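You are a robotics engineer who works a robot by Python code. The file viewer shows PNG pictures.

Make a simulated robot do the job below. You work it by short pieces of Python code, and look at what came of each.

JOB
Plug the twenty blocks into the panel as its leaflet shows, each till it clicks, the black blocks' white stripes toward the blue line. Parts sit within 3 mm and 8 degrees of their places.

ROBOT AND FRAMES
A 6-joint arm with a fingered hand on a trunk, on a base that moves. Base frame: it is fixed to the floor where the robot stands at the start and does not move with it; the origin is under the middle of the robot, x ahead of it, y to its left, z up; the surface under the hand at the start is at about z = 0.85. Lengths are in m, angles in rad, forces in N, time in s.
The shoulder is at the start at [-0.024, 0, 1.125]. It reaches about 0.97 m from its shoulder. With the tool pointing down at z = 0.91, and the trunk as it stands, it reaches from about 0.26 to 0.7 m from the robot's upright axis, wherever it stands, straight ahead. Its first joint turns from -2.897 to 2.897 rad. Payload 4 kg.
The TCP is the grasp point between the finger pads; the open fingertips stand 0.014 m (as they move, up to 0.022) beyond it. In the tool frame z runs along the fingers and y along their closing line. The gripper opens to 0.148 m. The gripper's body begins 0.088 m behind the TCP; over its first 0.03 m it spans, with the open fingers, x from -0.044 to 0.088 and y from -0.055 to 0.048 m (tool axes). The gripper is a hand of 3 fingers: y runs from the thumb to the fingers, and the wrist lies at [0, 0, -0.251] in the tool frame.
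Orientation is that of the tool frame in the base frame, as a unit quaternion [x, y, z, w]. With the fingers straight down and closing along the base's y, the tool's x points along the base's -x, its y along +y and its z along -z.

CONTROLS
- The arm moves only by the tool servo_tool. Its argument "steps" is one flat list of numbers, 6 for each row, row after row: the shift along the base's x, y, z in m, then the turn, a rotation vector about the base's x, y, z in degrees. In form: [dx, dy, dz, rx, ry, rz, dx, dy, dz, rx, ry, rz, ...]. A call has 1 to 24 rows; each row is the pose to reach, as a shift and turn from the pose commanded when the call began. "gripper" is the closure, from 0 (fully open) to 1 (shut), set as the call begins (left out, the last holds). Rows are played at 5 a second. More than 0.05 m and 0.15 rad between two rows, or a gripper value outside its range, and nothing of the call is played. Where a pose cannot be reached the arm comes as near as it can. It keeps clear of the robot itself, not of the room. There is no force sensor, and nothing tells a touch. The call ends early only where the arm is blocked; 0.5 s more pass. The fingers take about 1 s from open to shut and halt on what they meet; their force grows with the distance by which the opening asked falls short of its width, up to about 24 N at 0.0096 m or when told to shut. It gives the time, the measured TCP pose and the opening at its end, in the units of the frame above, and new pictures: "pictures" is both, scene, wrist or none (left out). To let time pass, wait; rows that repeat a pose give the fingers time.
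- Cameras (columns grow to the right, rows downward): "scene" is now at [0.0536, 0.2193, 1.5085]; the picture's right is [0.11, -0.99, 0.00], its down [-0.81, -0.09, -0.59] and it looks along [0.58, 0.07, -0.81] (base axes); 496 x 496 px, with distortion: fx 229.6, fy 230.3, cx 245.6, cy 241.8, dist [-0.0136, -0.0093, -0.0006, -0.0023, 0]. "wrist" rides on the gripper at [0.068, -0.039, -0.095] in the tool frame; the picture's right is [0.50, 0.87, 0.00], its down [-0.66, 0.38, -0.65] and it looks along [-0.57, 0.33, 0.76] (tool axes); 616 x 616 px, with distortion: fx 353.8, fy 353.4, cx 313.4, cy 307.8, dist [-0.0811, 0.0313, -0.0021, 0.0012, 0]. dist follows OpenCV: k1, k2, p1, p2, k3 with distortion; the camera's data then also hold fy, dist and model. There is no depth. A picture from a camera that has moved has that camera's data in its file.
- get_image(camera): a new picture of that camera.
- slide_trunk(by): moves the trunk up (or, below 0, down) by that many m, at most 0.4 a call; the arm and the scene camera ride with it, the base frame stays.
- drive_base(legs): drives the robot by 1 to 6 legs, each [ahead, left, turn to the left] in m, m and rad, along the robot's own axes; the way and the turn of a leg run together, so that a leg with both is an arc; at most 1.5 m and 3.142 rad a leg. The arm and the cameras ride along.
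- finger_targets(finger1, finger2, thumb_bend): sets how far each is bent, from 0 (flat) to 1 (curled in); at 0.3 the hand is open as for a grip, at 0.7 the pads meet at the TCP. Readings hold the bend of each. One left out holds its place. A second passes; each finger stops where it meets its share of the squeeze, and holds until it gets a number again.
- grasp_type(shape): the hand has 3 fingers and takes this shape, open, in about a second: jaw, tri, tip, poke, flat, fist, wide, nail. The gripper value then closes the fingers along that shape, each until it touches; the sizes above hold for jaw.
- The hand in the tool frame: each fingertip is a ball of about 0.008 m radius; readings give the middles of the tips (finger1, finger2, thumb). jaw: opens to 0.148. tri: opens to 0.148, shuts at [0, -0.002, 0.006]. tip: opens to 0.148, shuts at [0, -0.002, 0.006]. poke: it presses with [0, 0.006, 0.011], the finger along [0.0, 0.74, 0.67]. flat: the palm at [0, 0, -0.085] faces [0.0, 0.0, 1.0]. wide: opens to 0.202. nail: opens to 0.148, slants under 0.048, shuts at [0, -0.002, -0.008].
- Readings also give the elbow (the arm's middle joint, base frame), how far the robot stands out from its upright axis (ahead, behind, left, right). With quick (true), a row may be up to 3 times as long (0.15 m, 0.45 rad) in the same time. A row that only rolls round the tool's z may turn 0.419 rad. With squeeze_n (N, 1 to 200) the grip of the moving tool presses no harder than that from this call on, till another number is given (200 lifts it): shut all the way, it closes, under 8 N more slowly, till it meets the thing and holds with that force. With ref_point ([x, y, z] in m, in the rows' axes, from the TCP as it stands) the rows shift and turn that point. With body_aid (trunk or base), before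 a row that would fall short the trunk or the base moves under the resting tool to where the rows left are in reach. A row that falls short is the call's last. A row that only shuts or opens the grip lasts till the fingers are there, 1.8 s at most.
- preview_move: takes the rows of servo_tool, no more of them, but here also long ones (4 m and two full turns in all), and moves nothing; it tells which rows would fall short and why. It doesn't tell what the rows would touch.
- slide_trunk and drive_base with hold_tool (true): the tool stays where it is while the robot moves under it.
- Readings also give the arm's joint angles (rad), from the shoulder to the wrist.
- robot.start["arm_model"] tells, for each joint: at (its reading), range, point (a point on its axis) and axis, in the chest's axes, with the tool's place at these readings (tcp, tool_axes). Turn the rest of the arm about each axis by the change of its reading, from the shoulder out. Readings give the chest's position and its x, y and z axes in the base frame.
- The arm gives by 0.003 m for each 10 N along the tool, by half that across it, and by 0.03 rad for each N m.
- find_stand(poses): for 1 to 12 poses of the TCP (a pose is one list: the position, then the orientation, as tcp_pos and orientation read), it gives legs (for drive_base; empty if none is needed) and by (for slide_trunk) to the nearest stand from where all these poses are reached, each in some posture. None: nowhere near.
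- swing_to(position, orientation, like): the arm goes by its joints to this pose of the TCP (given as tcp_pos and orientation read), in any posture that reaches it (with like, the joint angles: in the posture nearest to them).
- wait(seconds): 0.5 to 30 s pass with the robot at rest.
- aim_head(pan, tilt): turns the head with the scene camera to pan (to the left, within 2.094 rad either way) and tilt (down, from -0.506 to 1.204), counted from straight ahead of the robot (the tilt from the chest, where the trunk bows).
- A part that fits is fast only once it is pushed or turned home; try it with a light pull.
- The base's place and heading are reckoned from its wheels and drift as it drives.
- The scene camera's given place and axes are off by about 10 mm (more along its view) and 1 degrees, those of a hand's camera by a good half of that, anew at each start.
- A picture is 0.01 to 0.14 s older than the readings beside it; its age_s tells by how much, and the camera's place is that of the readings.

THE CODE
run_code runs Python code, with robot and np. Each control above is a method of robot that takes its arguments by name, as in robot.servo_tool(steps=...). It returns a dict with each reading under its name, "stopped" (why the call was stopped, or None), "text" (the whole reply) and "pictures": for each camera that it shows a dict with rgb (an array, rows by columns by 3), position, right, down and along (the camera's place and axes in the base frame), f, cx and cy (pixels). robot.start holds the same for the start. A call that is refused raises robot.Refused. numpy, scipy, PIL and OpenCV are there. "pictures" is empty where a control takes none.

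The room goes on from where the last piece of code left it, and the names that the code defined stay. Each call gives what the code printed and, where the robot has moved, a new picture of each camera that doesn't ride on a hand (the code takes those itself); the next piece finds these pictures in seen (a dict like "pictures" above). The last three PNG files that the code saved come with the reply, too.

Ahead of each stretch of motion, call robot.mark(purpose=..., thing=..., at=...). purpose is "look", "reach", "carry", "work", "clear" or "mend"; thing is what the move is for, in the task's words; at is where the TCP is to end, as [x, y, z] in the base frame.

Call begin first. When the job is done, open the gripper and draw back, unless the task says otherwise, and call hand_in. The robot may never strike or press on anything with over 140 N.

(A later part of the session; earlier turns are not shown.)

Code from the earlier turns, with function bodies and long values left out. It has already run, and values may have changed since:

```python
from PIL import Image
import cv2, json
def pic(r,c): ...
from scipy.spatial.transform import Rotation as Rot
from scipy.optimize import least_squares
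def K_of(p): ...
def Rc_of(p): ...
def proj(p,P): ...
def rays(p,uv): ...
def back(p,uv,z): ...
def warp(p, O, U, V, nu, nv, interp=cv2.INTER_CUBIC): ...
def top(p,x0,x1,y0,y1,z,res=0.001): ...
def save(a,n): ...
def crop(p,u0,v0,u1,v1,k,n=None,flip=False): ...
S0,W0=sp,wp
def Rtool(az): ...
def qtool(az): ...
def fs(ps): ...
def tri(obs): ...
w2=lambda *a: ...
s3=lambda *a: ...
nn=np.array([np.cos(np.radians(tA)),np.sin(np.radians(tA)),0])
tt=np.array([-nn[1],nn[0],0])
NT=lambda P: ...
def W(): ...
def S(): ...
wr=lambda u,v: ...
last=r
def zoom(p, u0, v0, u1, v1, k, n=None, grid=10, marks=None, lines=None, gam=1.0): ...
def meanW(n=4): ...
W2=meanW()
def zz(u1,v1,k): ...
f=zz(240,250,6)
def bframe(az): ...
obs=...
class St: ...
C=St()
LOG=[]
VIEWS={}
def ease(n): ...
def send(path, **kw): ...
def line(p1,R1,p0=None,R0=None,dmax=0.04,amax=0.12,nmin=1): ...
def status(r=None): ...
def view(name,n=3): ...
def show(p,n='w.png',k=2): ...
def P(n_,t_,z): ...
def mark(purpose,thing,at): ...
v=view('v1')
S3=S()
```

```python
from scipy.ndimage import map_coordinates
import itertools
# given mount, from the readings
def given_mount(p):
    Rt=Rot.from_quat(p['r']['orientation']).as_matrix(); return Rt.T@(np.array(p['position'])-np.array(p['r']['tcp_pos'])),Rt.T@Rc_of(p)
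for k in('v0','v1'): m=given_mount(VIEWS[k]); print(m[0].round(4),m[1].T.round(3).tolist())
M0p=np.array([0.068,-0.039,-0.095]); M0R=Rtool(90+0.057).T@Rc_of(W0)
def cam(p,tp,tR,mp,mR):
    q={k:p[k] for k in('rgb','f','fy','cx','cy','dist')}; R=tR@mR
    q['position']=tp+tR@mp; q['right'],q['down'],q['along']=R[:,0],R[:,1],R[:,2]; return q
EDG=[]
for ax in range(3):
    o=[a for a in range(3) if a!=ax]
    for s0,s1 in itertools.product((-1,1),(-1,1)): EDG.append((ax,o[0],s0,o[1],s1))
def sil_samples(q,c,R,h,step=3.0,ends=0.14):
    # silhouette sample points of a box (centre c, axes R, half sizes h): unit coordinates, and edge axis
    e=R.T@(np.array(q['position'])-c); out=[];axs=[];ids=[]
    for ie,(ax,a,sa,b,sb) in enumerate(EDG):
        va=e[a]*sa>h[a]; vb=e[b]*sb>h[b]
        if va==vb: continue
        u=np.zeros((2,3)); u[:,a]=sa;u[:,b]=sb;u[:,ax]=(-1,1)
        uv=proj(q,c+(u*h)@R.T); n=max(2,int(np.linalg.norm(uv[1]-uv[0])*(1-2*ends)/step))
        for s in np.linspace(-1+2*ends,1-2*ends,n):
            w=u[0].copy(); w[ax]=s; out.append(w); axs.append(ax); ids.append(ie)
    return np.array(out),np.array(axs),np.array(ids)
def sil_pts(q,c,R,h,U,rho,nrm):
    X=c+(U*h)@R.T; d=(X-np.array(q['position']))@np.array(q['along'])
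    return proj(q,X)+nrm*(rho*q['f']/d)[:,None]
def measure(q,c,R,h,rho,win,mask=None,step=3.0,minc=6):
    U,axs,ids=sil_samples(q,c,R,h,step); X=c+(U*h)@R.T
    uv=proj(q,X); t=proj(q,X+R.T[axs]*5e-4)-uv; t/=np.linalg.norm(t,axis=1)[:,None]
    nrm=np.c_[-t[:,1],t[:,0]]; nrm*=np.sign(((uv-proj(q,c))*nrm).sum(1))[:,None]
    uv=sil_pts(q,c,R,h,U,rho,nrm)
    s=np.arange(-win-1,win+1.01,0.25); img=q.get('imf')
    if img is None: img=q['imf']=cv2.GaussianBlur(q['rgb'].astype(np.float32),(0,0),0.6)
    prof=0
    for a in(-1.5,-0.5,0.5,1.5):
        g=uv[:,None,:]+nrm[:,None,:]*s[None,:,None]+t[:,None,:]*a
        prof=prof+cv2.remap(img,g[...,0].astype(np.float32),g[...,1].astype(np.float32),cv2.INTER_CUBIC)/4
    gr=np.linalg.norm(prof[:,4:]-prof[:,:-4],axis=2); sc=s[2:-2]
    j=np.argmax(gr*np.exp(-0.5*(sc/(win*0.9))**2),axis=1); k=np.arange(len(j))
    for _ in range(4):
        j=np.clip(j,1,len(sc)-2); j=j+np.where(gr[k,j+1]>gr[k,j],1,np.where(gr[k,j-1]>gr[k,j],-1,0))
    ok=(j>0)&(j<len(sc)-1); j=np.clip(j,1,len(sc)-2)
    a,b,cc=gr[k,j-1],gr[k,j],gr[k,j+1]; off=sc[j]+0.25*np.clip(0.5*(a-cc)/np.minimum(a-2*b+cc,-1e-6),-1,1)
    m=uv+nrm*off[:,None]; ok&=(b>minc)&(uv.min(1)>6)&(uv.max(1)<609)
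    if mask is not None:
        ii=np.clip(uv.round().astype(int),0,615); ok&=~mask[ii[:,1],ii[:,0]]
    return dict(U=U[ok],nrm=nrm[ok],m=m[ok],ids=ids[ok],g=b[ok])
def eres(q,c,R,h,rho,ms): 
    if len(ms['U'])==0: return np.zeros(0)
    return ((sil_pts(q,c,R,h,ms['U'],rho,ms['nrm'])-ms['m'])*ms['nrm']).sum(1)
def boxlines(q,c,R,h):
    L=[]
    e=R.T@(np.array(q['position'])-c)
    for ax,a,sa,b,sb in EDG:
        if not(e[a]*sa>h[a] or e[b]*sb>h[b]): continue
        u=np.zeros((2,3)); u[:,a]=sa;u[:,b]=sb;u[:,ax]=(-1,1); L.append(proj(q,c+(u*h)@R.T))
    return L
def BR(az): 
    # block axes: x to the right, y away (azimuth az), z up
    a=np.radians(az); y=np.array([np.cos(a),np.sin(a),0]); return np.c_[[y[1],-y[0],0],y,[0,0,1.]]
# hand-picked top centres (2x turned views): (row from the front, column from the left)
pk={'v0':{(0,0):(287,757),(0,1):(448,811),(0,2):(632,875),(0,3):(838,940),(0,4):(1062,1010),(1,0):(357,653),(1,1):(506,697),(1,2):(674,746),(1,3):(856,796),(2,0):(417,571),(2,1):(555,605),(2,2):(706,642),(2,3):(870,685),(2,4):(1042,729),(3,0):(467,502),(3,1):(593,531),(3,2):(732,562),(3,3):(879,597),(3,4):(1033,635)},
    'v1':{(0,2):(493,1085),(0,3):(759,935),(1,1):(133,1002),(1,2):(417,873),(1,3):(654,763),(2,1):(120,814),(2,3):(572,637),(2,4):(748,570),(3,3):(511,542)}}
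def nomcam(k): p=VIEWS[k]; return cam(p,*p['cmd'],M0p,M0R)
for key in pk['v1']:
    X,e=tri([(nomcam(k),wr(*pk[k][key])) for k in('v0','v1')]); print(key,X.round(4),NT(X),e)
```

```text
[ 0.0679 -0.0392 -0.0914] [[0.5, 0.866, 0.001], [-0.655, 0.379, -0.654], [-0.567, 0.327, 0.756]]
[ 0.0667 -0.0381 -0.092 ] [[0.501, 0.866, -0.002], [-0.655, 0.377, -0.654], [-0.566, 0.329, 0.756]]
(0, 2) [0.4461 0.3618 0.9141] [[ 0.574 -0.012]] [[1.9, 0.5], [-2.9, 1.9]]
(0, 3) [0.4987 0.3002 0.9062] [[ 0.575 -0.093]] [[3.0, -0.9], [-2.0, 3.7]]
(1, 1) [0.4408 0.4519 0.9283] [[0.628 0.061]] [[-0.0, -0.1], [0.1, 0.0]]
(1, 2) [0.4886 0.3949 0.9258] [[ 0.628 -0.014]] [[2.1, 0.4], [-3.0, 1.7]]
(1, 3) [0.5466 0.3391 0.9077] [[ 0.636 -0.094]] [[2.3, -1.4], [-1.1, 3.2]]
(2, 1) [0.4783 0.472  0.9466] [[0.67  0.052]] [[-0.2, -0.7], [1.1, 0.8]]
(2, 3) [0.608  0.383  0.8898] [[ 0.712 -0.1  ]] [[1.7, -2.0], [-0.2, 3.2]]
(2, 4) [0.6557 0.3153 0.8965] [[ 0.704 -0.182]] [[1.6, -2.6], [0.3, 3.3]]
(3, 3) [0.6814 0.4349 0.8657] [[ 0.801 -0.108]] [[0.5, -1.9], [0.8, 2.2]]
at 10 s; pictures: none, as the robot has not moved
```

```python
G=St(); G.mp=np.array([0.0675,-0.0387,-0.093]); G.mR=M0R.copy(); G.h=np.array([0.017,0.008,0.009]); G.rho=0.0006; G.zt=0.895
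G.blk={k:np.r_[back(nomcam('v0'),wr(*v),G.zt)[0][:2],39.7] for k,v in pk['v0'].items()}
G.dv={}
def vpose(k,dv=None):
    p0,R0=VIEWS[k]['cmd']; dv=G.dv.get(k,np.zeros(6)) if dv is None else dv
    return p0+dv[:3],Rot.from_rotvec(dv[3:]).as_matrix()@R0
def vcam(k): return cam(VIEWS[k],*vpose(k),G.mp,G.mR)
def bpose(key): b=G.blk[key]; return np.array([b[0],b[1],G.zt-G.h[2]]),BR(b[2])
# per-view init by picks, then edges
MS={}
def fit1(q,c,R,win=4,mask=None,free=(0,1,5),sig=None,iters=3,h=None):
    h=G.h if h is None else h
    c=c.copy(); c0=c.copy(); R0=R.copy(); free=list(free); x=np.zeros(len(free))
    sig=np.array([0.01,0.01,0.01,0.1,0.1,0.1]) if sig is None else np.array(sig)
    def ap(x):
        d=np.zeros(6); d[free]=x; return c0+d[:3],Rot.from_rotvec(d[3:]).as_matrix()@R0
    for it in range(iters):
        ms=measure(q,*ap(x),h-G.rho,G.rho,win if it==0 else max(2,win/(1+it)),mask)
        o=least_squares(lambda x:np.r_[eres(q,*ap(x),h-G.rho,G.rho,ms)/0.4,x/sig[free]],x,loss='cauchy',f_scale=1.5,x_scale=sig[free]); x=o.x
    c,R=ap(x); ms=measure(q,c,R,h-G.rho,G.rho,2,mask); e=eres(q,c,R,h-G.rho,G.rho,ms)
    return c,R,ms,e
for k in('v0','v1'):
    q=vcam(k); L=[]
    for key,uv in pk[k].items():
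        c=back(q,wr(*uv),G.zt)[0]-[0,0,G.h[2]]
        c,R,ms,e=fit1(q,c,BR(39.7),free=(0,1,2,5),sig=[.01,.01,.004,.1,.1,.03]); MS[k,key]=ms; L+=boxlines(q,c,R,G.h)
    if k=='v1': zoom(VIEWS[k],190,30,600,370,3,'a.png',grid=20,lines=L,marks=np.vstack([MS[k,key]['m'] for key in pk[k]]))
    else: zoom(VIEWS[k],50,70,500,380,3,'b.png',grid=20,lines=L)
def bundle(MS,holes=None,verbose=True,fixmount=False):
    vk=sorted({k for k,_ in MS}|set(holes or {})); bk=sorted({b for _,b in MS})
    x0=np.r_[G.mp,np.zeros(3),G.h,G.rho,G.zt,np.concatenate([G.dv.get(k,np.zeros(6)) for k in vk]),np.concatenate([G.blk[b] for b in bk])]
    nb=len(x0)
    if holes: x0=np.r_[x0,G.pan]
    mR0=G.mR.copy()
    def setx(x):
        G.mp=x[:3].copy(); G.mR=Rot.from_rotvec(x[3:6]).as_matrix()@mR0; G.h=x[6:9].copy(); G.rho=x[9]; G.zt=x[10]; i=11
        for k in vk: G.dv[k]=x[i:i+6].copy(); i+=6
        for b in bk: G.blk[b]=x[i:i+3].copy(); i+=3
        if holes: G.pan=x[nb:].copy()
    def res(x):
        setx(x); Q={k:vcam(k) for k in vk}
        e=[eres(Q[k],*bpose(b),G.h-G.rho,G.rho,ms)/0.6 for (k,b),ms in MS.items()]
        if holes:
            for k,(idx,uv) in holes.items(): e.append(((proj(Q[k],holes3()[idx])-uv)/0.25).ravel())
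        e=np.concatenate(e); e=np.sign(e)*np.sqrt(np.log1p(e*e))
        pr=[(G.mp-M0p)/0.004,Rot.from_matrix(G.mR@M0R.T).as_rotvec()/0.008,[(G.rho-0.0007)/0.0005]]+[G.dv[k]/np.array([.0007]*3+[.003]*3) for k in vk]+[[(G.blk[b][2]-39.7)/2] for b in bk]
        if G.__dict__.get('extra'): pr.append(G.extra())
        return np.r_[e,np.concatenate(pr)]
    xs=np.r_[[.001]*3,[.003]*3,[.0005]*4,.001,np.tile([.001]*3+[.003]*3,len(vk)),np.tile([.001,.001,1],len(bk))]
    if holes: xs=np.r_[xs,.001,.001,.001,.3,.0003,.0003,.0003]
    o=least_squares(res,x0,x_scale=xs,max_nfev=25); setx(o.x)
    sd=np.sqrt(np.diag(np.linalg.inv(o.jac.T@o.jac)))
    if verbose:
        print('cost',o.cost,len(o.fun),'mount',(G.mp*1e3).round(1),'sd',(sd[:3]*1e3).round(1),'rot',np.degrees(Rot.from_matrix(G.mR@M0R.T).as_rotvec()).round(2),'dims',(G.h*2e3).round(2),'rho',round(G.rho*1e3,2),'zt',round(G.zt,4),'sd',round(sd[10],4))
        for k in vk: print(k,(G.dv[k][:3]*1e3).round(1),np.degrees(G.dv[k][3:]).round(2))
    return o
import time; t=time.time(); o=bundle(MS); print(time.time()-t)
for b in sorted(G.blk): print(b,NT(np.r_[G.blk[b][:2],0]),G.blk[b][2].round(1))
```

```text
cost 98.39694612823902 785 mount [ 69.9 -34.3 -95. ] sd [1.7 1.7 4. ] rot [-0.14 -0.14 -0.3 ] dims [33.8  15.69 17.7 ] rho 0.95 zt 0.8939 sd 0.0054
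v0 [-0.2 -0.1 -0.2] [-0.07  0.07  0.07]
v1 [0.2 0.1 0.2] [-0.01 -0.12 -0.04]
7.545145273208618
(0, 0) [[0.584 0.166]] 39.6
(0, 1) [[0.583 0.081]] 39.4
(0, 2) [[ 0.581 -0.005]] 39.3
(0, 3) [[ 0.58  -0.091]] 39.5
(0, 4) [[ 0.579 -0.176]] 39.5
(1, 0) [[0.649 0.165]] 39.4
(1, 1) [[0.648 0.079]] 39.5
(1, 2) [[ 0.647 -0.006]] 39.6
(1, 3) [[ 0.645 -0.09 ]] 39.3
(2, 0) [[0.715 0.164]] 38.5
(2, 1) [[0.714 0.078]] 39.5
(2, 2) [[ 0.712 -0.007]] 39.2
(2, 3) [[ 0.711 -0.093]] 39.5
(2, 4) [[ 0.71  -0.178]] 39.6
(3, 0) [[0.776 0.161]] 39.6
(3, 1) [[0.775 0.077]] 40.2
(3, 2) [[ 0.778 -0.008]] 39.1
(3, 3) [[ 0.776 -0.094]] 39.4
(3, 4) [[ 0.775 -0.179]] 39.6
at 10 s; pictures: b.png, a.png
```

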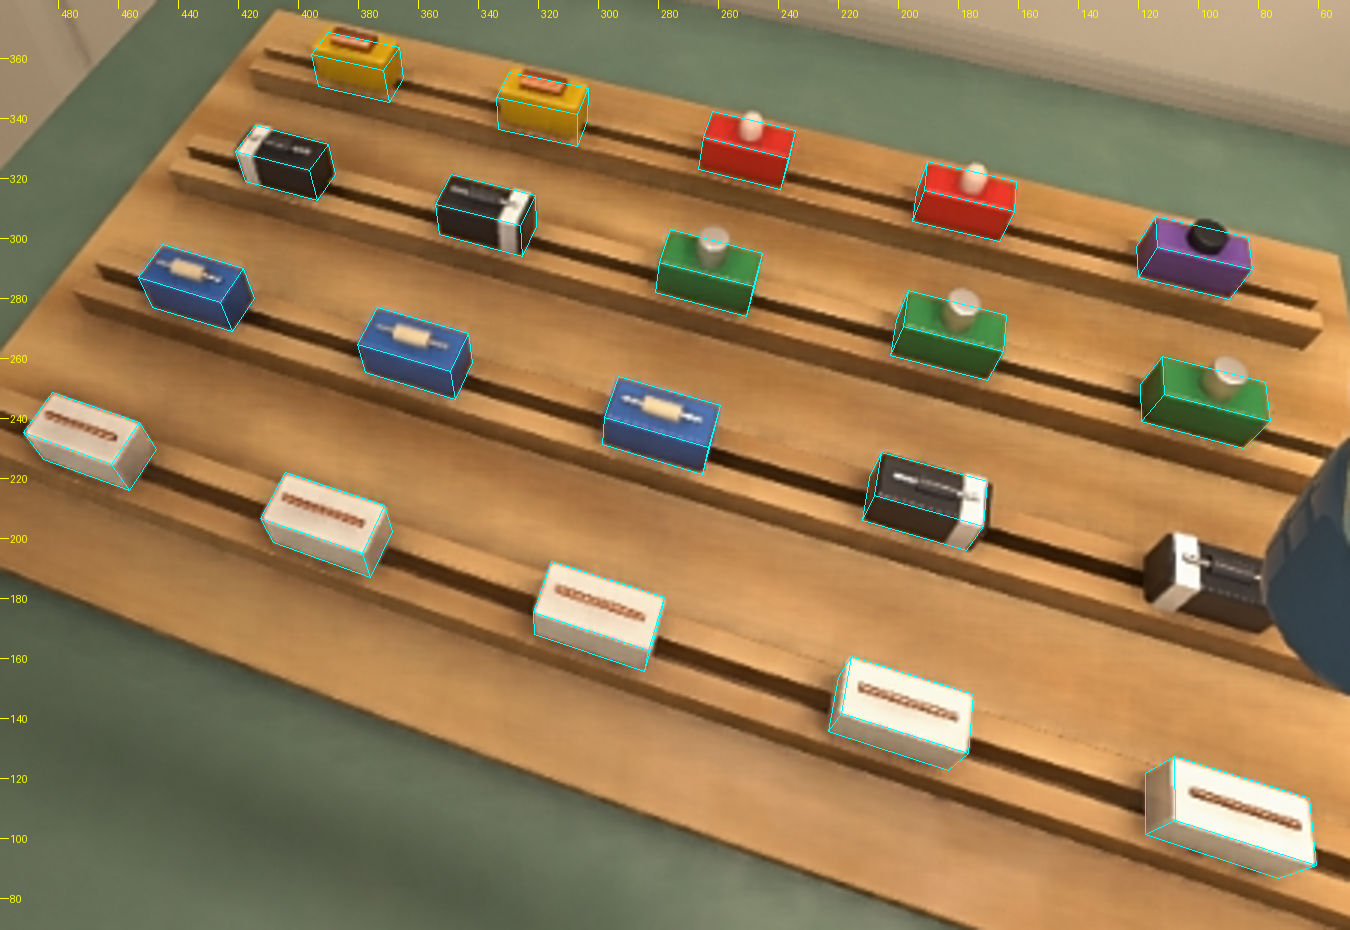

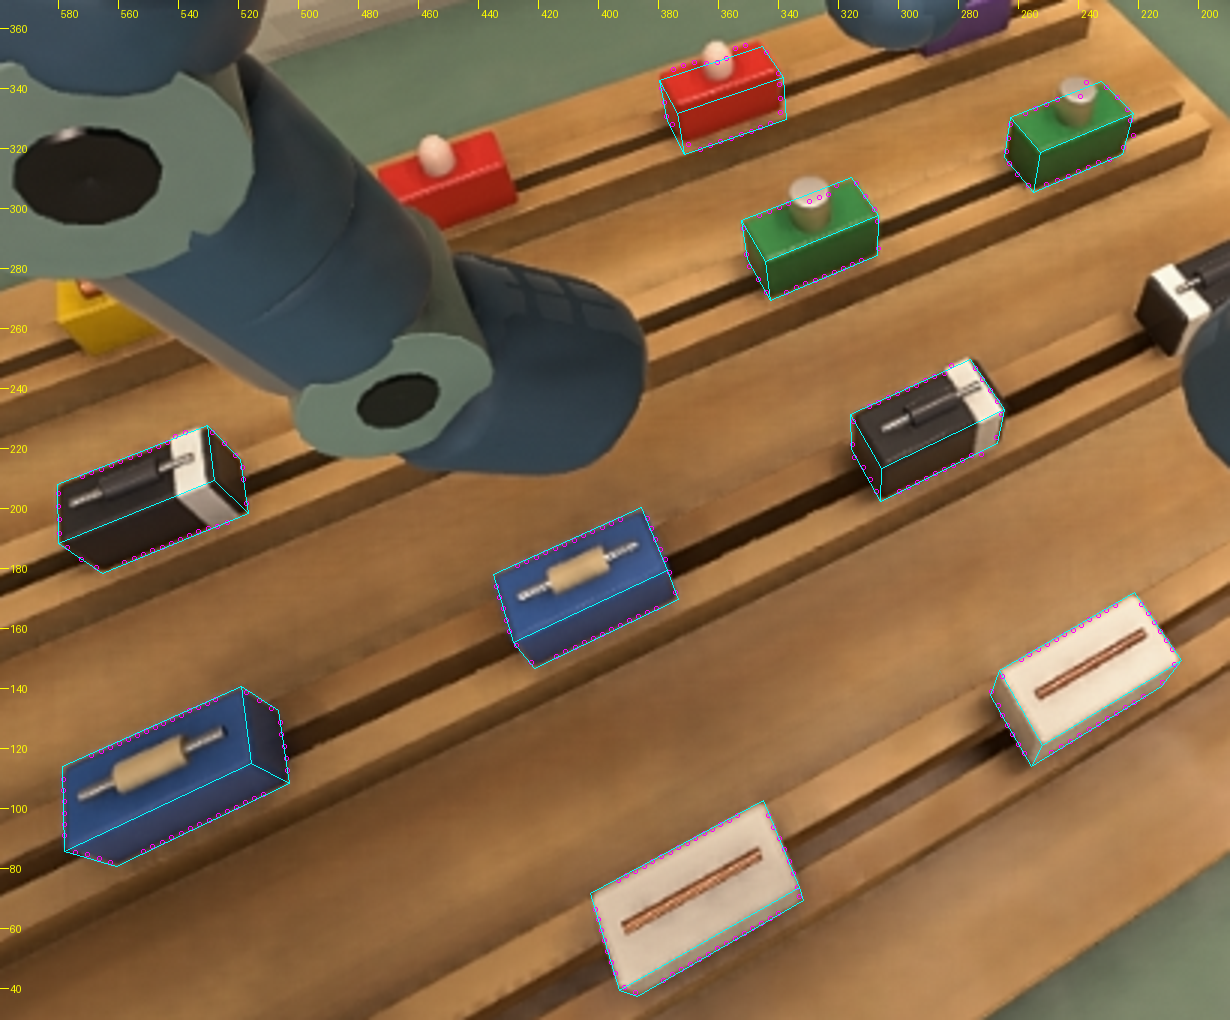

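```python
def tcam(p,mp=None): return cam(p,np.zeros(3),np.eye(3),G.mp if mp is None else mp,G.mR)
FD={'f1':np.array([np.cos(np.radians(30)),0.5,0]),'f2':np.array([-np.cos(np.radians(30)),0.5,0]),'th':np.array([0,-1.,0])}
def on_finger(q,uv,fn,off):
    d=FD[fn]; n=np.array([-d[1],d[0],0]); n=n*np.sign(n@q['position']); r=rays(q,uv)[0]
    t=(off-n@q['position'])/(n@r); X=q['position']+t*r; return np.round([X@d*1e3,X[2]*1e3],1)
q=tcam(VIEWS['v1'])
for off in(0.008,0.0095):
    print(off,'v1 f1 mid',on_finger(q,wr(90,608),'f1',off+0.001),'dist',on_finger(q,wr(297,759),'f1',off),'th dist',on_finger(q,wr(953,730),'th',off),'th mid',on_finger(q,wr(1228,618),'th',off+0.001))
    print(off,'v0 f1 mid',on_finger(q,wr(12,608),'f1',off+0.001),'dist',on_finger(q,wr(77,830),'f1',off),'th dist',on_finger(q,wr(1212,839),'th',off))
def circ(q,X,r):
    d=X-q['position']; d/=np.linalg.norm(d); a=np.cross(d,[0,0,1.]); a/=np.linalg.norm(a); b=np.cross(d,a); t=np.linspace(0,2*np.pi,40)
    return proj(q,X+r*(np.cos(t)[:,None]*a+np.sin(t)[:,None]*b))
for k,n in(('v1','a.png'),('v0','b.png')):
    L=[circ(q,np.array(X),0.008) for X in VIEWS[k]['r']['fingertips']]+[proj(q,[[0,0,-0.02],[0,0,0.006]])]
    zoom(VIEWS[k],0,120,616,480,2,n,grid=50,lines=L)
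```

```text
0.008 v1 f1 mid [ 62.1 -51.5] dist [ 54.8 -18.2] th dist [ 48.8 -20.2] th mid [ 62.1 -50.4]
0.008 v0 f1 mid [ 66.7 -54.1] dist [ 78.3 -22.6] th dist [ 78.5 -20.4]
0.0095 v1 f1 mid [ 61.6 -52.7] dist [ 54.5 -20.2] th dist [ 48.5 -22. ] th mid [ 61.5 -51.5]
0.0095 v0 f1 mid [ 66.1 -55.2] dist [ 77.3 -24.5] th dist [ 77.4 -22.2]
at 10 s; pictures: a.png, b.png
```

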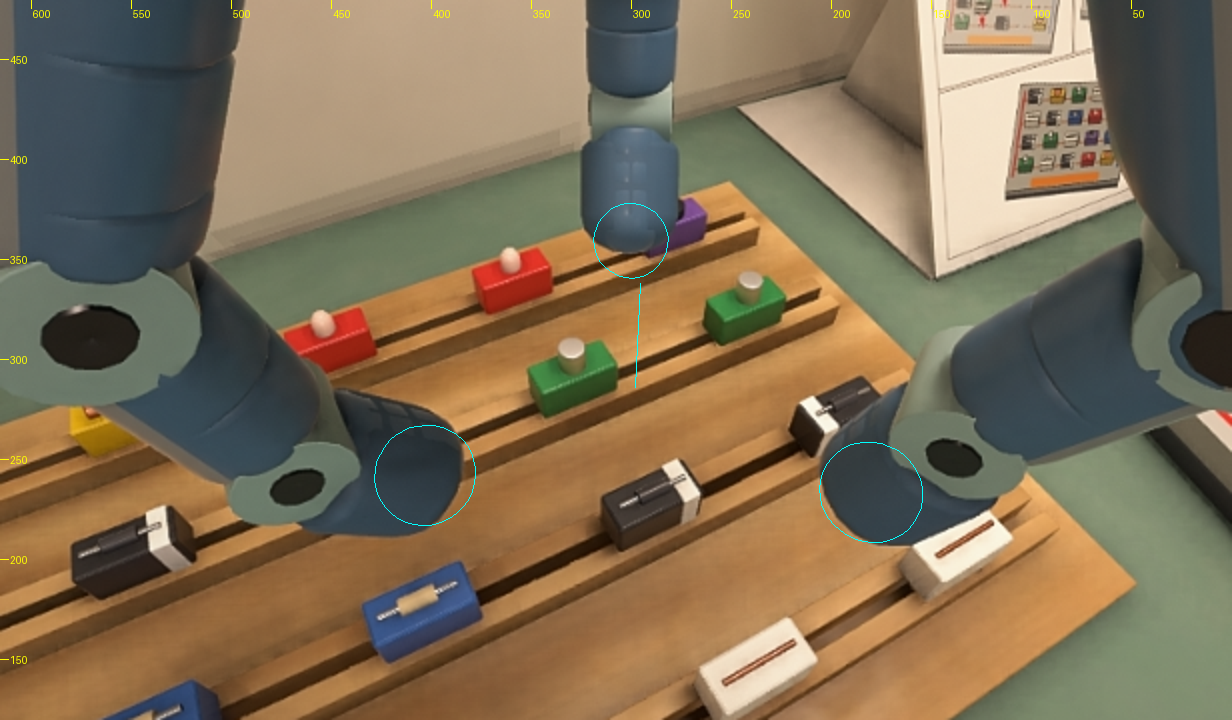

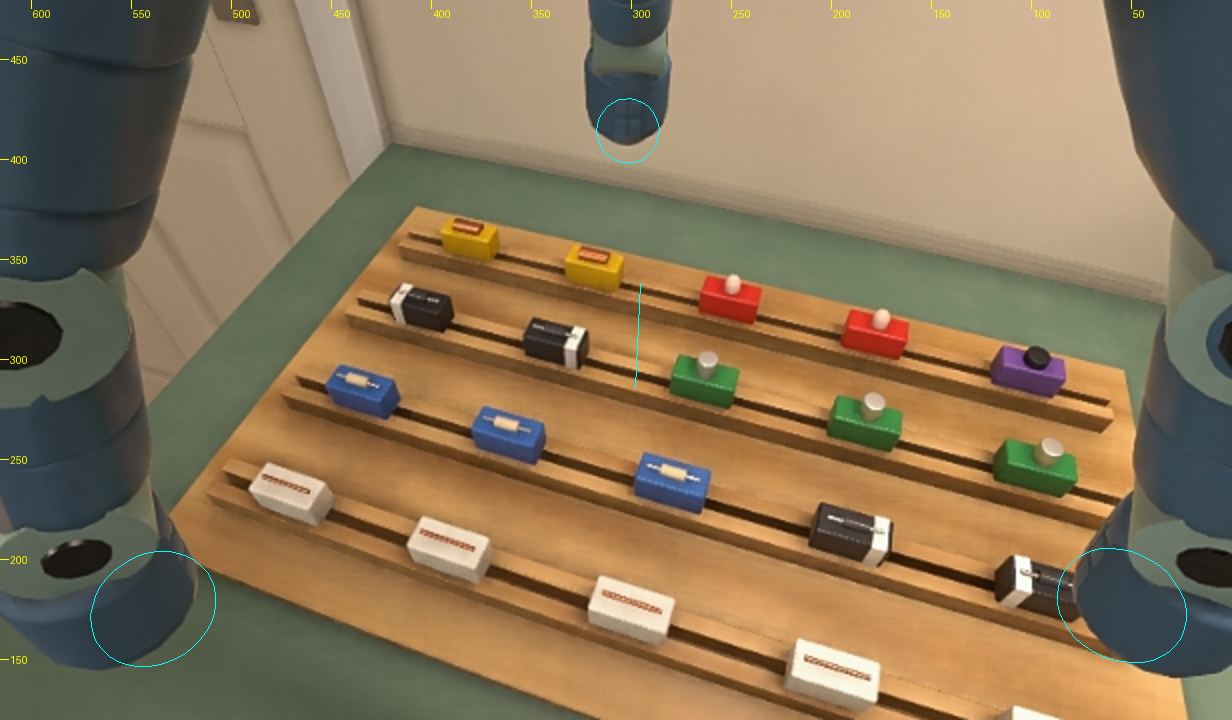

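```python
rb=lambda r:0.3+(82-r)/185.
G.blk[1,3]=np.r_[(G.blk[1,2][:2]*2-G.blk[1,1][:2]),39.5]; G.blk[1,4]=np.r_[(G.blk[0,4][:2]+G.blk[2,4][:2])/2,39.5]
b=G.blk[1,3]; tgt=np.r_[b[:2],0.937]+0.009*Rtool(39.5)[:,1]
mark('reach','black block',tgt-[0,0,0.043])
r=send(line(tgt,Rtool(39.5),dmax=0.025),gripper=0.66); status()
view('v2a')
def fing(rf,rt):
    r=robot.finger_targets(finger1=rb(rf),finger2=rb(rf),thumb_bend=rb(rt)); C.last=r
    LOG.append((C.p.copy(),C.R.copy(),{k:v for k,v in r.items() if k!='pictures'})); return r
r=fing(21,29); status()
v=view('v2'); show(v)
crop(S(),260,170,370,280,10,'a.png');
```

```text
t 11.5 cmd [0.5592 0.3522 0.937 ] meas-cmd mm [1.3 0.4 0.9] rot deg [-0.21  0.1   0.09] w 0.0494 bend [0.57, 0.57, 0.57] tips [[28.8, 15.7, 5.7], [-28.7, 16.0, 5.8], [0.8, -32.9, 5.5]] q [-0.182, 0.586, 0.0, 1.555, -0.035, 0.871, 0.0] chest [0.0913, -0.0074, 1.1292]
t 12.4 cmd [0.5592 0.3522 0.937 ] meas-cmd mm [1.  0.4 1.2] rot deg [-0.1   0.05  0.19] w 0.0296 bend [0.63, 0.63, 0.58] tips [[19.7, 10.9, 6.1], [-18.4, 9.7, 5.2], [0.2, -30.5, 5.8]] q [-0.182, 0.586, 0.0, 1.557, -0.035, 0.869, -0.002] chest [0.0913, -0.0075, 1.1292]
at 12 s; pictures: scene, w.png, a.png
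```

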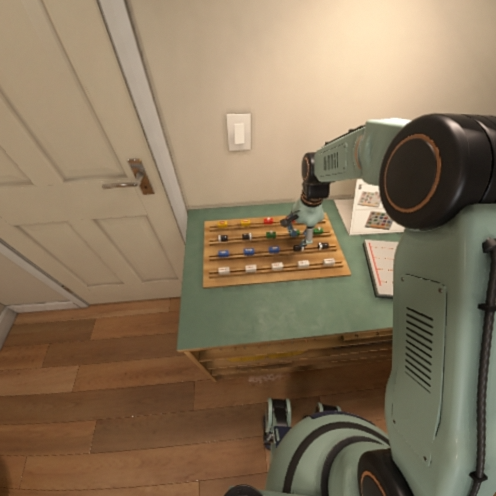

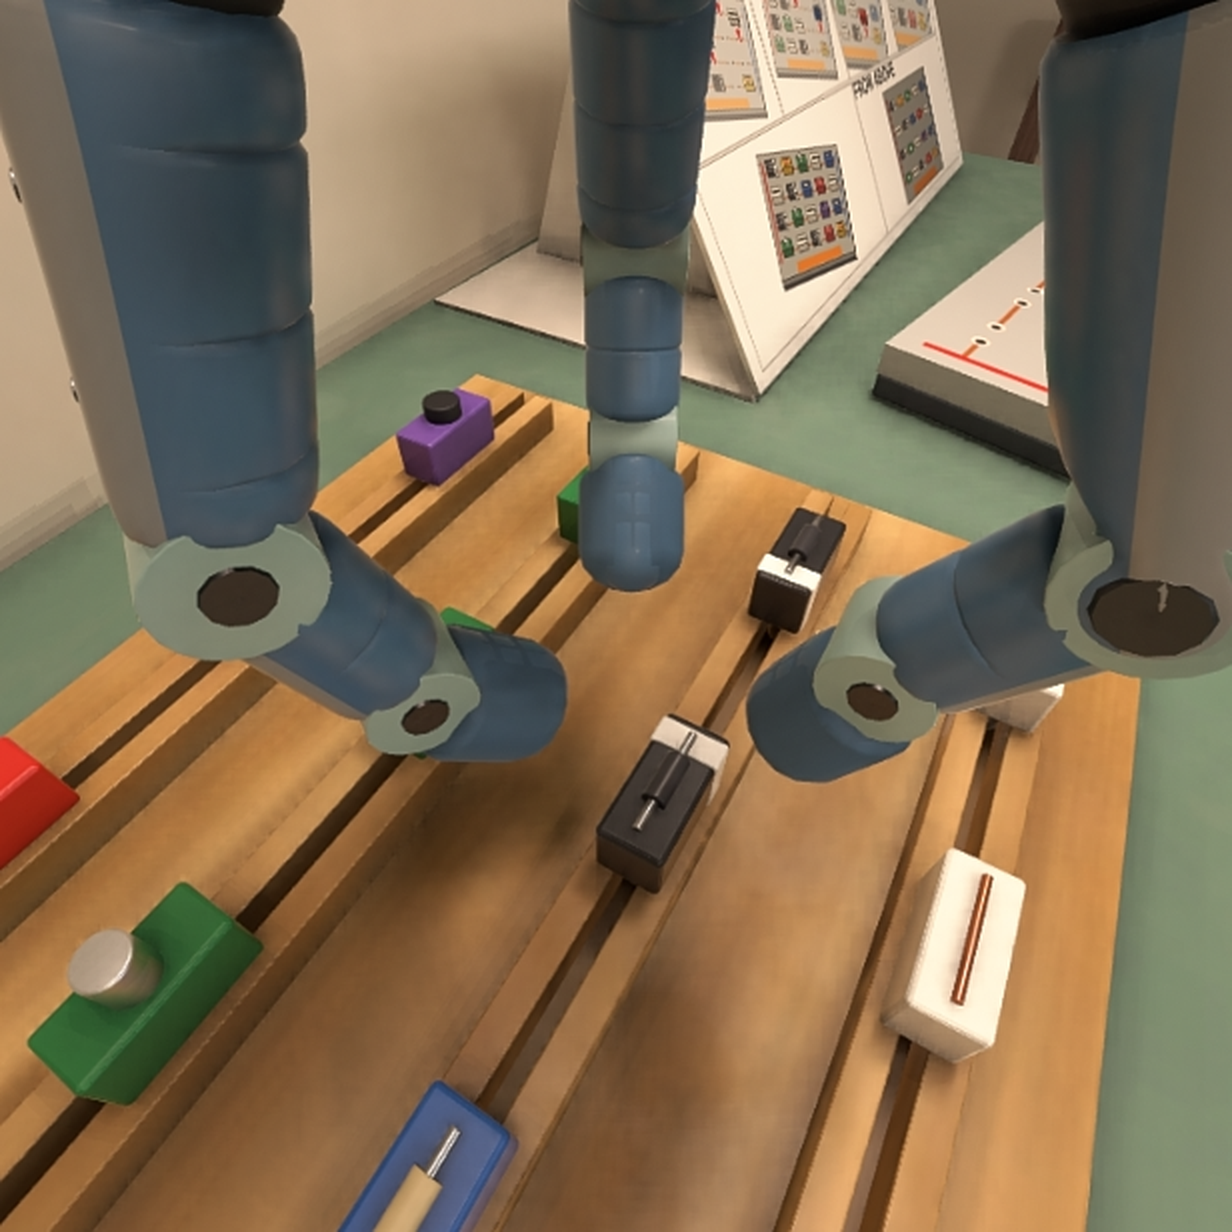

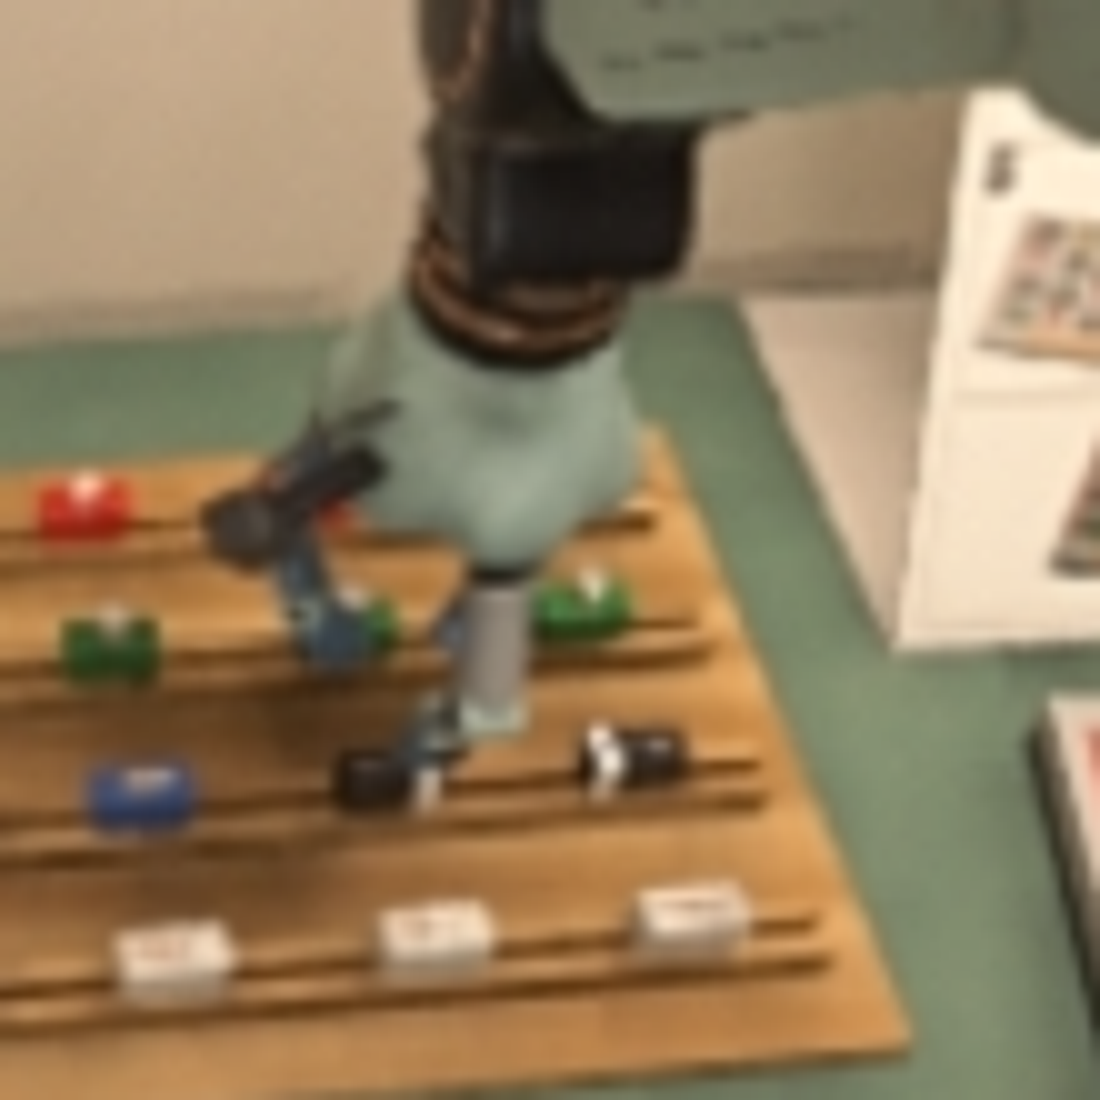

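```python
def polymask(polys,grow=4):
    m=np.zeros((616,616),np.uint8)
    for pl in polys: cv2.fillPoly(m,[np.round([wr(*p) for p in pl]).astype(np.int32)],1)
    return cv2.dilate(m,np.ones((2*grow+1,2*grow+1),np.uint8))>0
OPENPOLY=[[(0,0),(305,0),(320,510),(440,620),(530,635),(568,675),(560,735),(515,762),(375,750),(240,660),(130,620),(0,200)],
 [(568,0),(716,0),(680,440),(685,550),(660,585),(610,590),(578,550)],
 [(1045,0),(1232,0),(1232,680),(1090,675),(940,715),(905,755),(820,782),(770,768),(748,715),(780,660),(835,625),(865,585),(1065,500)]]
MOPEN=polymask(OPENPOLY)
q=vcam('v2'); L=[]
use2=[(1,3),(1,4),(0,3),(2,3),(3,4),(1,2)]
for key in use2:
    c,R,ms,e=fit1(q,*bpose(key),win=7,mask=MOPEN,free=(0,1,2,5),sig=[.004,.004,.003,.1,.1,.02],iters=4); MS['v2',key]=ms; L+=boxlines(q,c,R,G.h)
    print(key,((c-bpose(key)[0])*1e3).round(1),len(e),np.median(np.abs(e)).round(2))
o=bundle(MS)
for (k,key) in list(MS):
    MS[k,key]=measure(vcam(k),*bpose(key),G.h-G.rho,G.rho,1.5,MOPEN if k=='v2' else None)
o=bundle(MS)
q=vcam('v2'); L=sum([boxlines(q,*bpose(key),G.h) for key in use2],[])
zoom(VIEWS['v2'],90,0,616,430,3,'a.png',grid=20,lines=L,marks=np.vstack([MS['v2',key]['m'] for key in use2]))
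for b in sorted(G.blk): print(b,NT(np.r_[G.blk[b][:2],0]),G.blk[b][2].round(1))
zoom(VIEWS['v2'],140,200,450,420,4,'b.png',grid=10,gam=0.7);
```

```text
(1, 3) [ 1.  -0.  -3.9] 50 0.31
(1, 4) [ 0.4 -0.8 -0.8] 34 0.22
(0, 3) [-0.5  1.   1.2] 60 0.27
(2, 3) [ 0. -0.  0.] 2 0.01
(3, 4) [-0.2 -0.5  0.5] 27 0.06
(1, 2) [-0.1  0.1  1.1] 44 0.05
cost 144.19186736605786 1009 mount [ 69.4 -34.1 -95. ] sd [1.2 1.1 4. ] rot [-0.02 -0.11 -0.34] dims [33.78 15.79 17.59] rho 0.99 zt 0.8943 sd 0.0043
v0 [-0.1 -0.1 -0.2] [-0.04  0.14 -0.01]
v1 [0.1 0.1 0.3] [ 0.01 -0.11 -0.1 ]
v2 [ 0.1 -0.  -0. ] [-0.1   0.02  0.14]
cost 86.18992602604685 973 mount [ 69.1 -34.2 -95. ] sd [1.2 1.1 4. ] rot [-0.04 -0.03 -0.31] dims [33.83 15.82 17.52] rho 1.01 zt 0.8943 sd 0.0043
v0 [-0.1 -0.1 -0.2] [0.01 0.11 0.  ]
v1 [0.1 0.2 0.2] [-0.02 -0.09 -0.11]
v2 [ 0.  -0.1 -0. ] [-0.06  0.05  0.14]
(0, 0) [[0.584 0.166]] 39.5
(0, 1) [[0.582 0.08 ]] 39.3
(0, 2) [[ 0.581 -0.005]] 39.3
(0, 3) [[ 0.58  -0.091]] 39.3
(0, 4) [[ 0.578 -0.176]] 39.4
(1, 0) [[0.649 0.164]] 39.2
(1, 1) [[0.648 0.079]] 39.3
(1, 2) [[ 0.646 -0.007]] 39.4
(1, 3) [[ 0.645 -0.092]] 39.7
(1, 4) [[ 0.644 -0.177]] 39.2
(2, 0) [[0.715 0.163]] 39.3
(2, 1) [[0.713 0.078]] 39.4
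(2, 2) [[ 0.712 -0.008]] 39.3
(2, 3) [[ 0.71  -0.093]] 39.6
(2, 4) [[ 0.709 -0.178]] 39.7
(3, 0) [[0.775 0.16 ]] 39.4
(3, 1) [[0.774 0.076]] 40.3
(3, 2) [[ 0.777 -0.008]] 39.3
(3, 3) [[ 0.775 -0.094]] 39.5
(3, 4) [[ 0.774 -0.179]] 39.8
at 12 s; pictures: a.png, b.png
```

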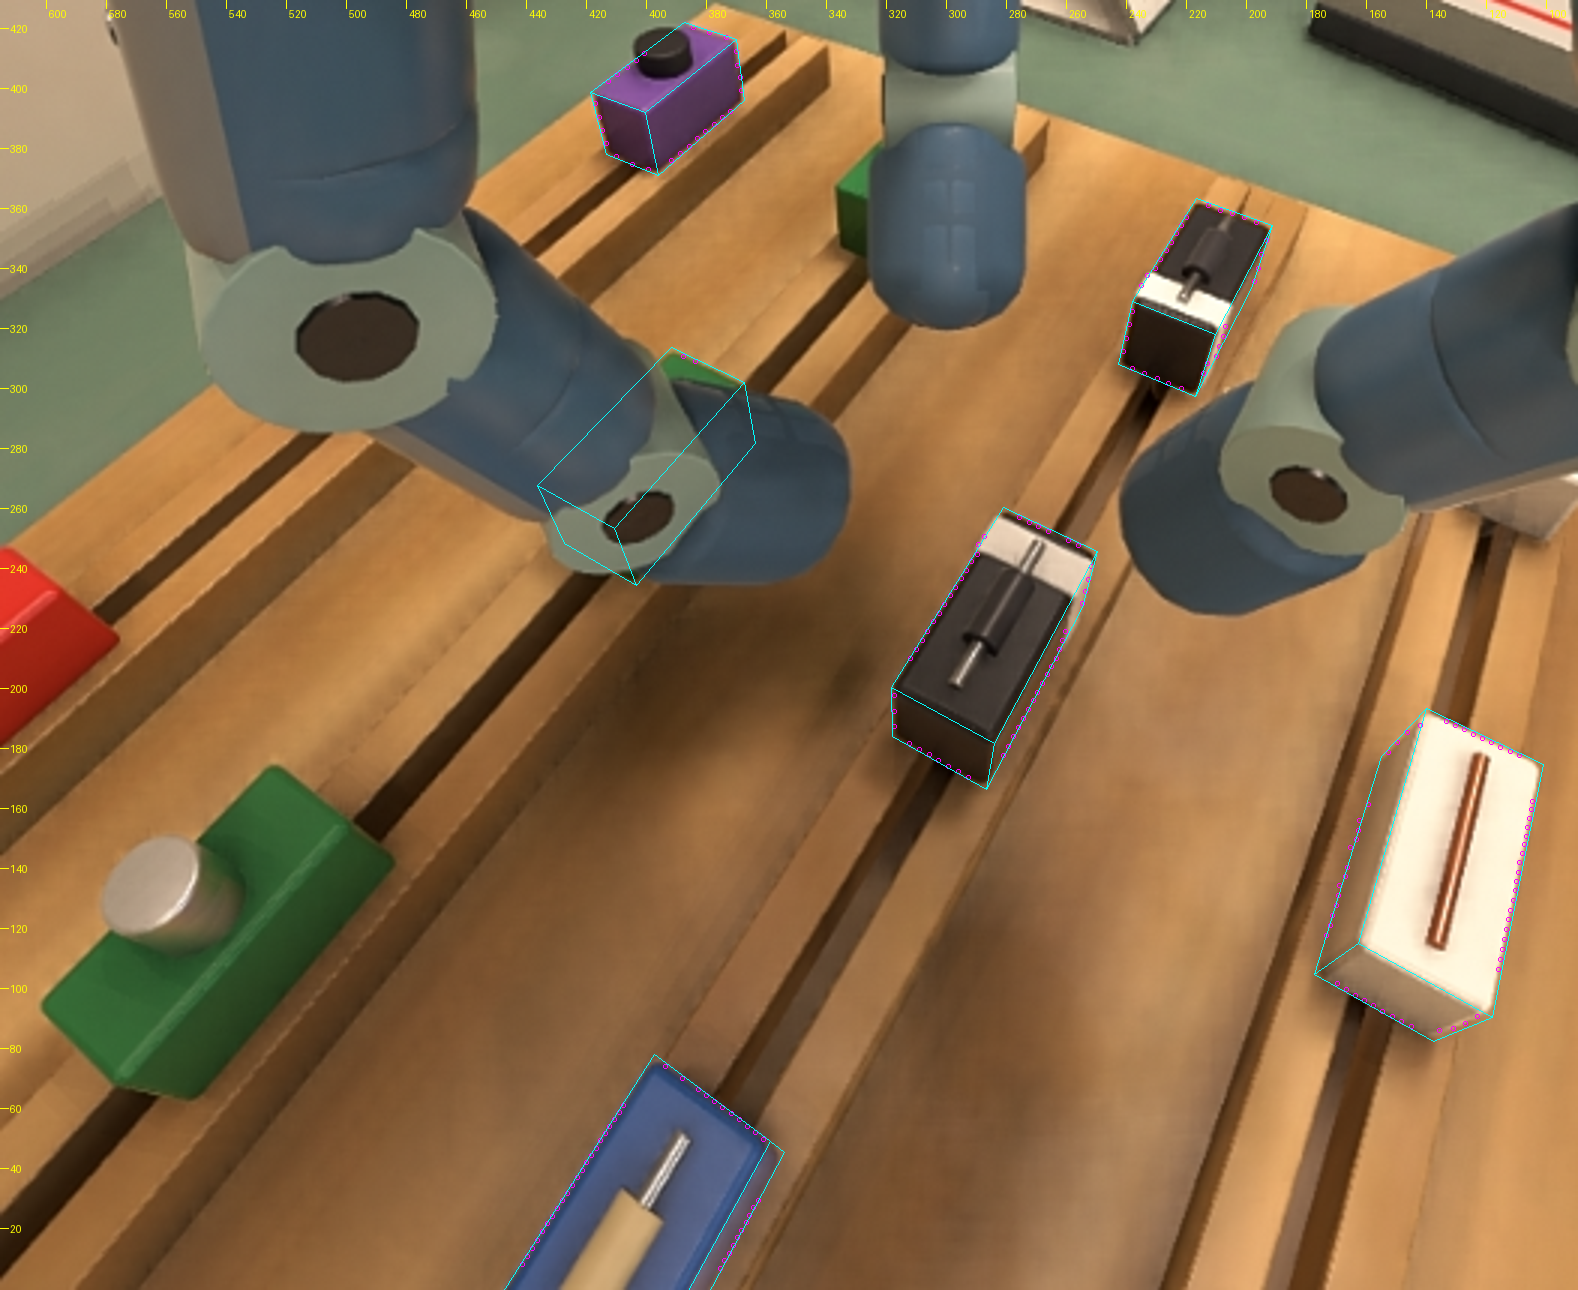

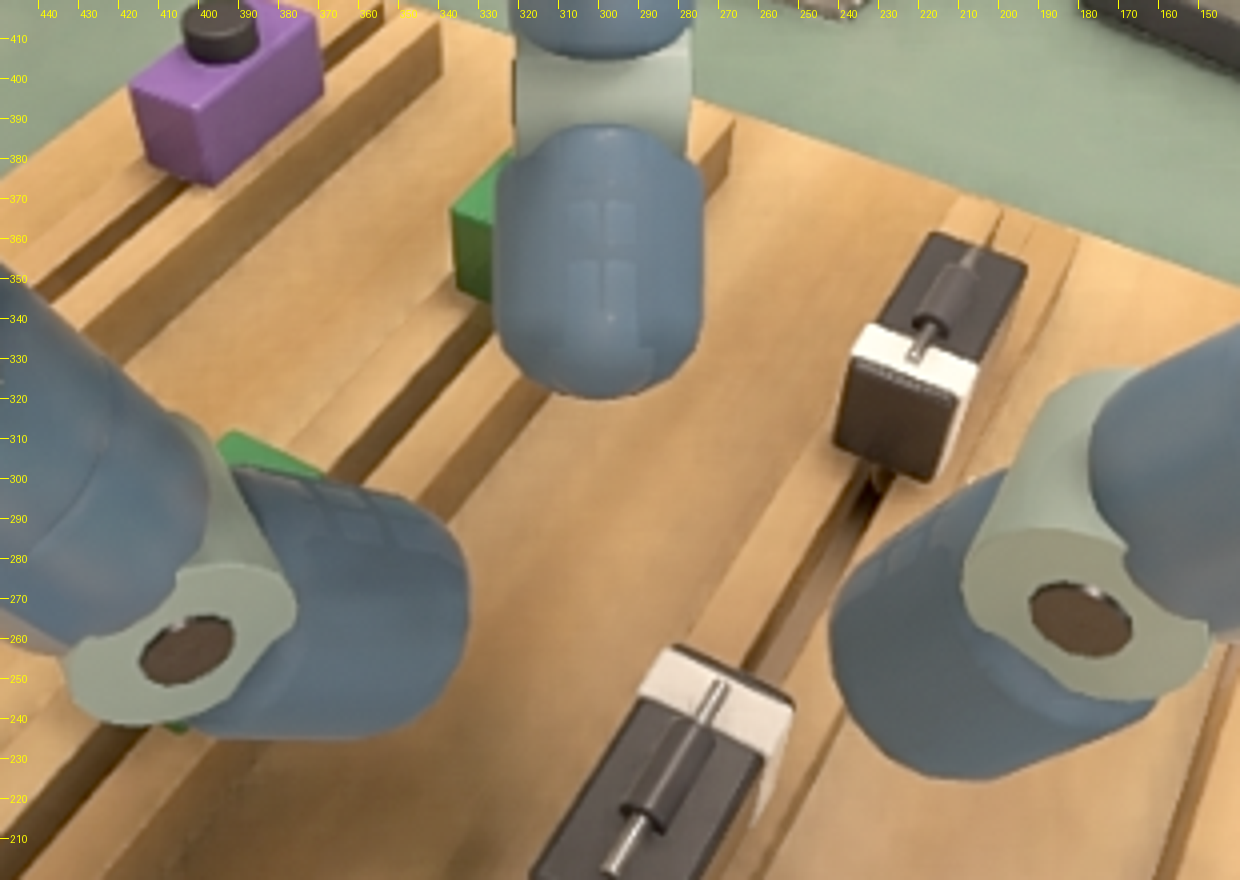

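```python
from skimage import measure as _m
```

```text
Traceback (most recent call last):
  File "code17", line 2, in <module>
    from skimage import measure as _m
ModuleNotFoundError: No module named 'skimage'
at 12 s; pictures: none, as the robot has not moved
```

```python
def tip_outline(p,X,angs,rmin=8,rmax=45):
    q=tcam(p); c=proj(q,X)[0]; img=cv2.GaussianBlur(p['rgb'].astype(np.float32),(0,0),0.6); ch=img[...,2]-img[...,0]
    out=[]
    for a in np.radians(angs):
        s=np.arange(rmin,rmax,0.25); d=np.array([np.cos(a),np.sin(a)]); g=c+s[:,None]*d
        v=map_coordinates(ch,[g[:,1],g[:,0]],order=1); gr=v[4:]-v[:-4]; j=np.argmin(gr)
        if gr[j]<-12: out.append(c+s[j+2]*d)
    return np.array(out)
def ray_gauge(q,uv,fn,r,z,sl,ax):
    d=FD[fn]; lat=np.array([-d[1],d[0],0]); c=d*r+np.array([0,0,z]); lo=-d*np.sin(sl)+np.array([0,0,np.cos(sl)]); thk=np.cross(lat,lo)
    A=np.array([lat/ax[0],thk/ax[1],lo/ax[2]]); o=A@(q['position']-c); D=rays(q,uv)@A.T; D/=np.linalg.norm(D,axis=1)[:,None]
    ss=np.linspace(0,-4,81); Pn=np.c_[0*ss,0*ss,ss]-o
    dist=np.linalg.norm(np.cross(Pn[None],D[:,None]),axis=2); return dist.min(1)
OUT={}
for k in('v2a','v2'):
    p=VIEWS[k]; T=np.array(p['r']['fingertips'])-[0,0,0.003]
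    OUT[k,'f1']=tip_outline(p,T[0],np.arange(80,300,6)); OUT[k,'f2']=tip_outline(p,T[1],np.arange(170,372,6)); OUT[k,'th']=tip_outline(p,T[2],np.arange(-125,85,6))
zoom(VIEWS['v2a'],120,190,470,420,4,'a.png',marks=np.vstack([OUT['v2a',f] for f in FD]))
q=tcam(VIEWS['v2'])
for k in('v2a','v2'): print(k,[np.round([np.hypot(*t[:2])*1e3,t[2]*1e3],1).tolist() for t in np.array(VIEWS[k]['r']['fingertips'])])
def resf(x):
    ax=x[:3]; e=[]
    for (k,f),uv in OUT.items():
        r,sl={('v2a','f1'):(x[4],x[5]),('v2a','f2'):(x[4],x[5]),('v2a','th'):(x[6],x[7]),('v2','f1'):(x[8],x[9]),('v2','f2'):(x[8],x[9]),('v2','th'):(x[10],x[11])}[k,f]
        e.append((ray_gauge(q,uv,f,r,x[3],sl,ax)-1)*30)
    return np.concatenate(e)
o=least_squares(resf,[.0105,.008,.008,.003,.033,.6,.033,.4,.022,.7,.030,.4],x_scale=[.001]*5+[.1,.001,.1,.001,.1,.001,.1],loss='cauchy')
print('axes',(o.x[:3]*1e3).round(1),'z',round(o.x[3]*1e3,1),'r',(o.x[4::2]*1e3).round(1),'slant',np.degrees(o.x[5::2]).round(0),np.median(np.abs(o.fun)))
for off in(0.0085,):
    print('v2 f1 mid',on_finger(q,wr(238,596),'f1',off+0.001),'dist',on_finger(q,wr(425,717),'f1',off),'th dist',on_finger(q,wr(872,702),'th',off),'th mid',on_finger(q,wr(1153,617),'th',off+0.001))
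```

```text
v2a [[32.8, 5.7], [32.9, 5.8], [32.9, 5.5]]
v2 [[22.5, 6.1], [20.8, 5.2], [30.5, 5.8]]
axes [10.  10.2  8.8] z 0.4 r [35.2 34.6 23.6 31.7] slant [44. 23. 58. 23.] 0.3327269521493553
v2 f1 mid [ 50.6 -47.6] dist [ 38.1 -16.2] th dist [ 38.6 -20.2] th mid [ 56.9 -48.6]
at 12 s; pictures: a.png
```

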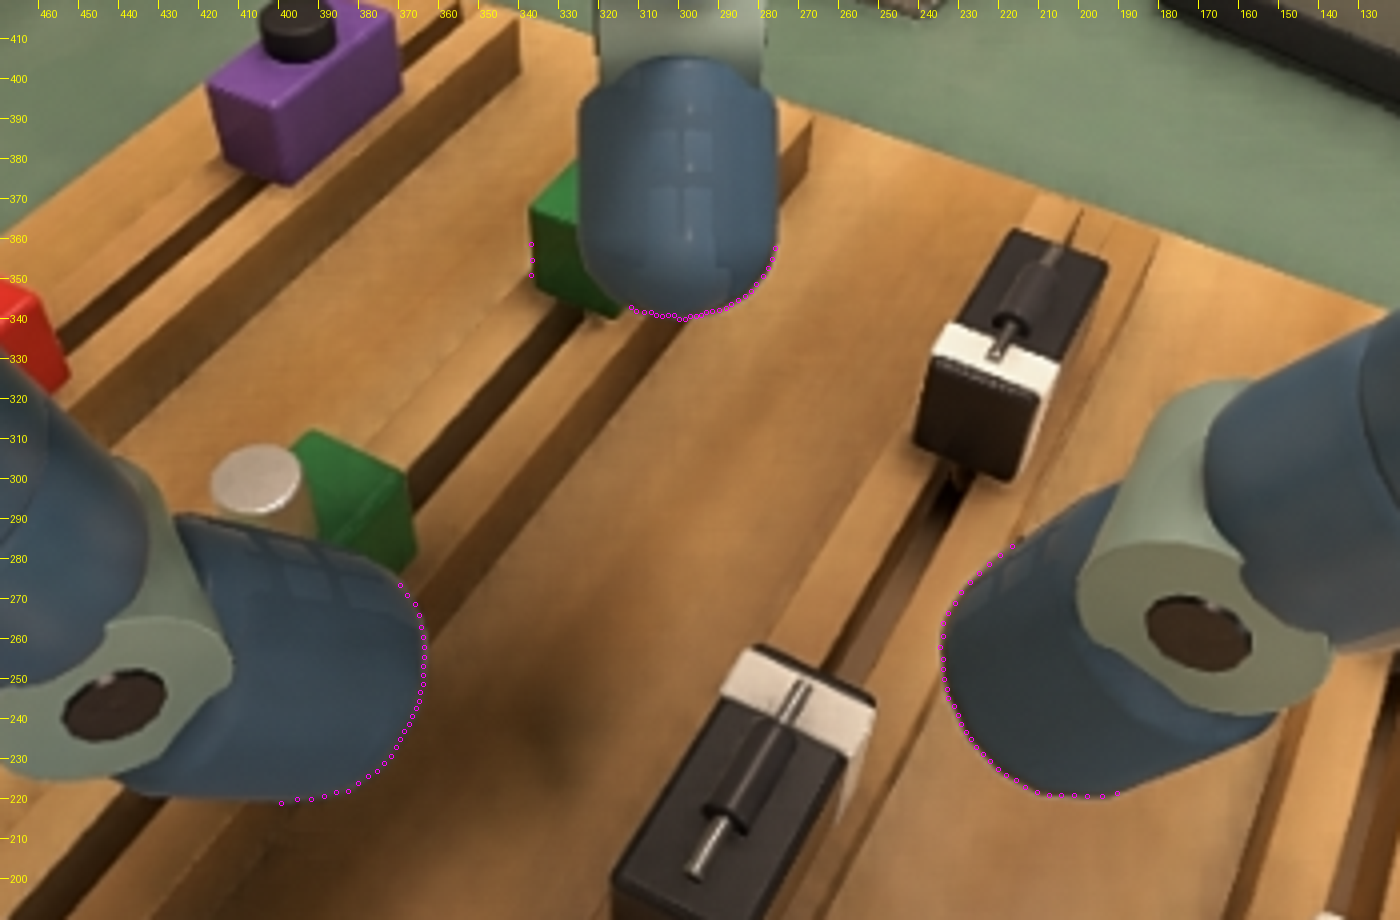

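```python
dz=-0.0915-G.mp[2]; G.mp[2]+=dz; G.zt-=dz; M0p=np.array([0.068,-0.039,-0.0915])
for k in('v0','v1','v2'): pass
print(G.zt)
BOFF=np.array([0,-0.0105,-0.0005+0.009])   # block centre in the tool frame
b=G.blk[1,3]; R=Rtool(39.35); c=np.r_[b[:2],G.zt-0.009]
tgt=c-R@BOFF; print(tgt)
mark('reach','black block',tgt)
r=send(line(tgt,R,dmax=0.012)); status()
def tool_block(p,c0=BOFF,R0=None,mask=None,free=(0,1,2,5),sig=(.002,.002,.002,.03,.03,.03),win=6):
    q=tcam(p); R0=np.diag([-1.,1,-1]) if R0 is None else R0
    c,R,ms,e=fit1(q,np.array(c0,float),R0,win=win,mask=mask,free=free,sig=sig,iters=4)
    return c,R,ms,e,boxlines(q,c,R,G.h)
v=view('g1')
c,R_,ms,e,L=tool_block(v,mask=MOPEN); print((c*1e3).round(2),np.degrees(Rot.from_matrix(R_@np.diag([-1.,1,-1])).as_rotvec()).round(2),len(e),np.median(np.abs(e)))
zoom(v,140,190,450,420,4,'a.png',lines=L,marks=ms['m'],gam=0.7);
```

```text
0.8907686303146013
[0.55981982 0.35296365 0.89026863]
t 13.6 cmd [0.5598 0.353  0.8903] meas-cmd mm [-0.   1.1 -1. ] rot deg [-0.1   0.05  0.34] w 0.0295 bend [0.63, 0.63, 0.58] tips [[19.7, 10.9, 6.1], [-17.7, 11.5, 6.5], [0.2, -30.5, 5.8]] q [-0.18, 0.665, 0.0, 1.571, -0.037, 0.778, 0.0] chest [0.0914, -0.0074, 1.1292]
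[-0.76 -9.05  9.15] [ 0.    0.   -0.92] 54 0.3254759963601722
at 14 s; pictures: scene, a.png
```

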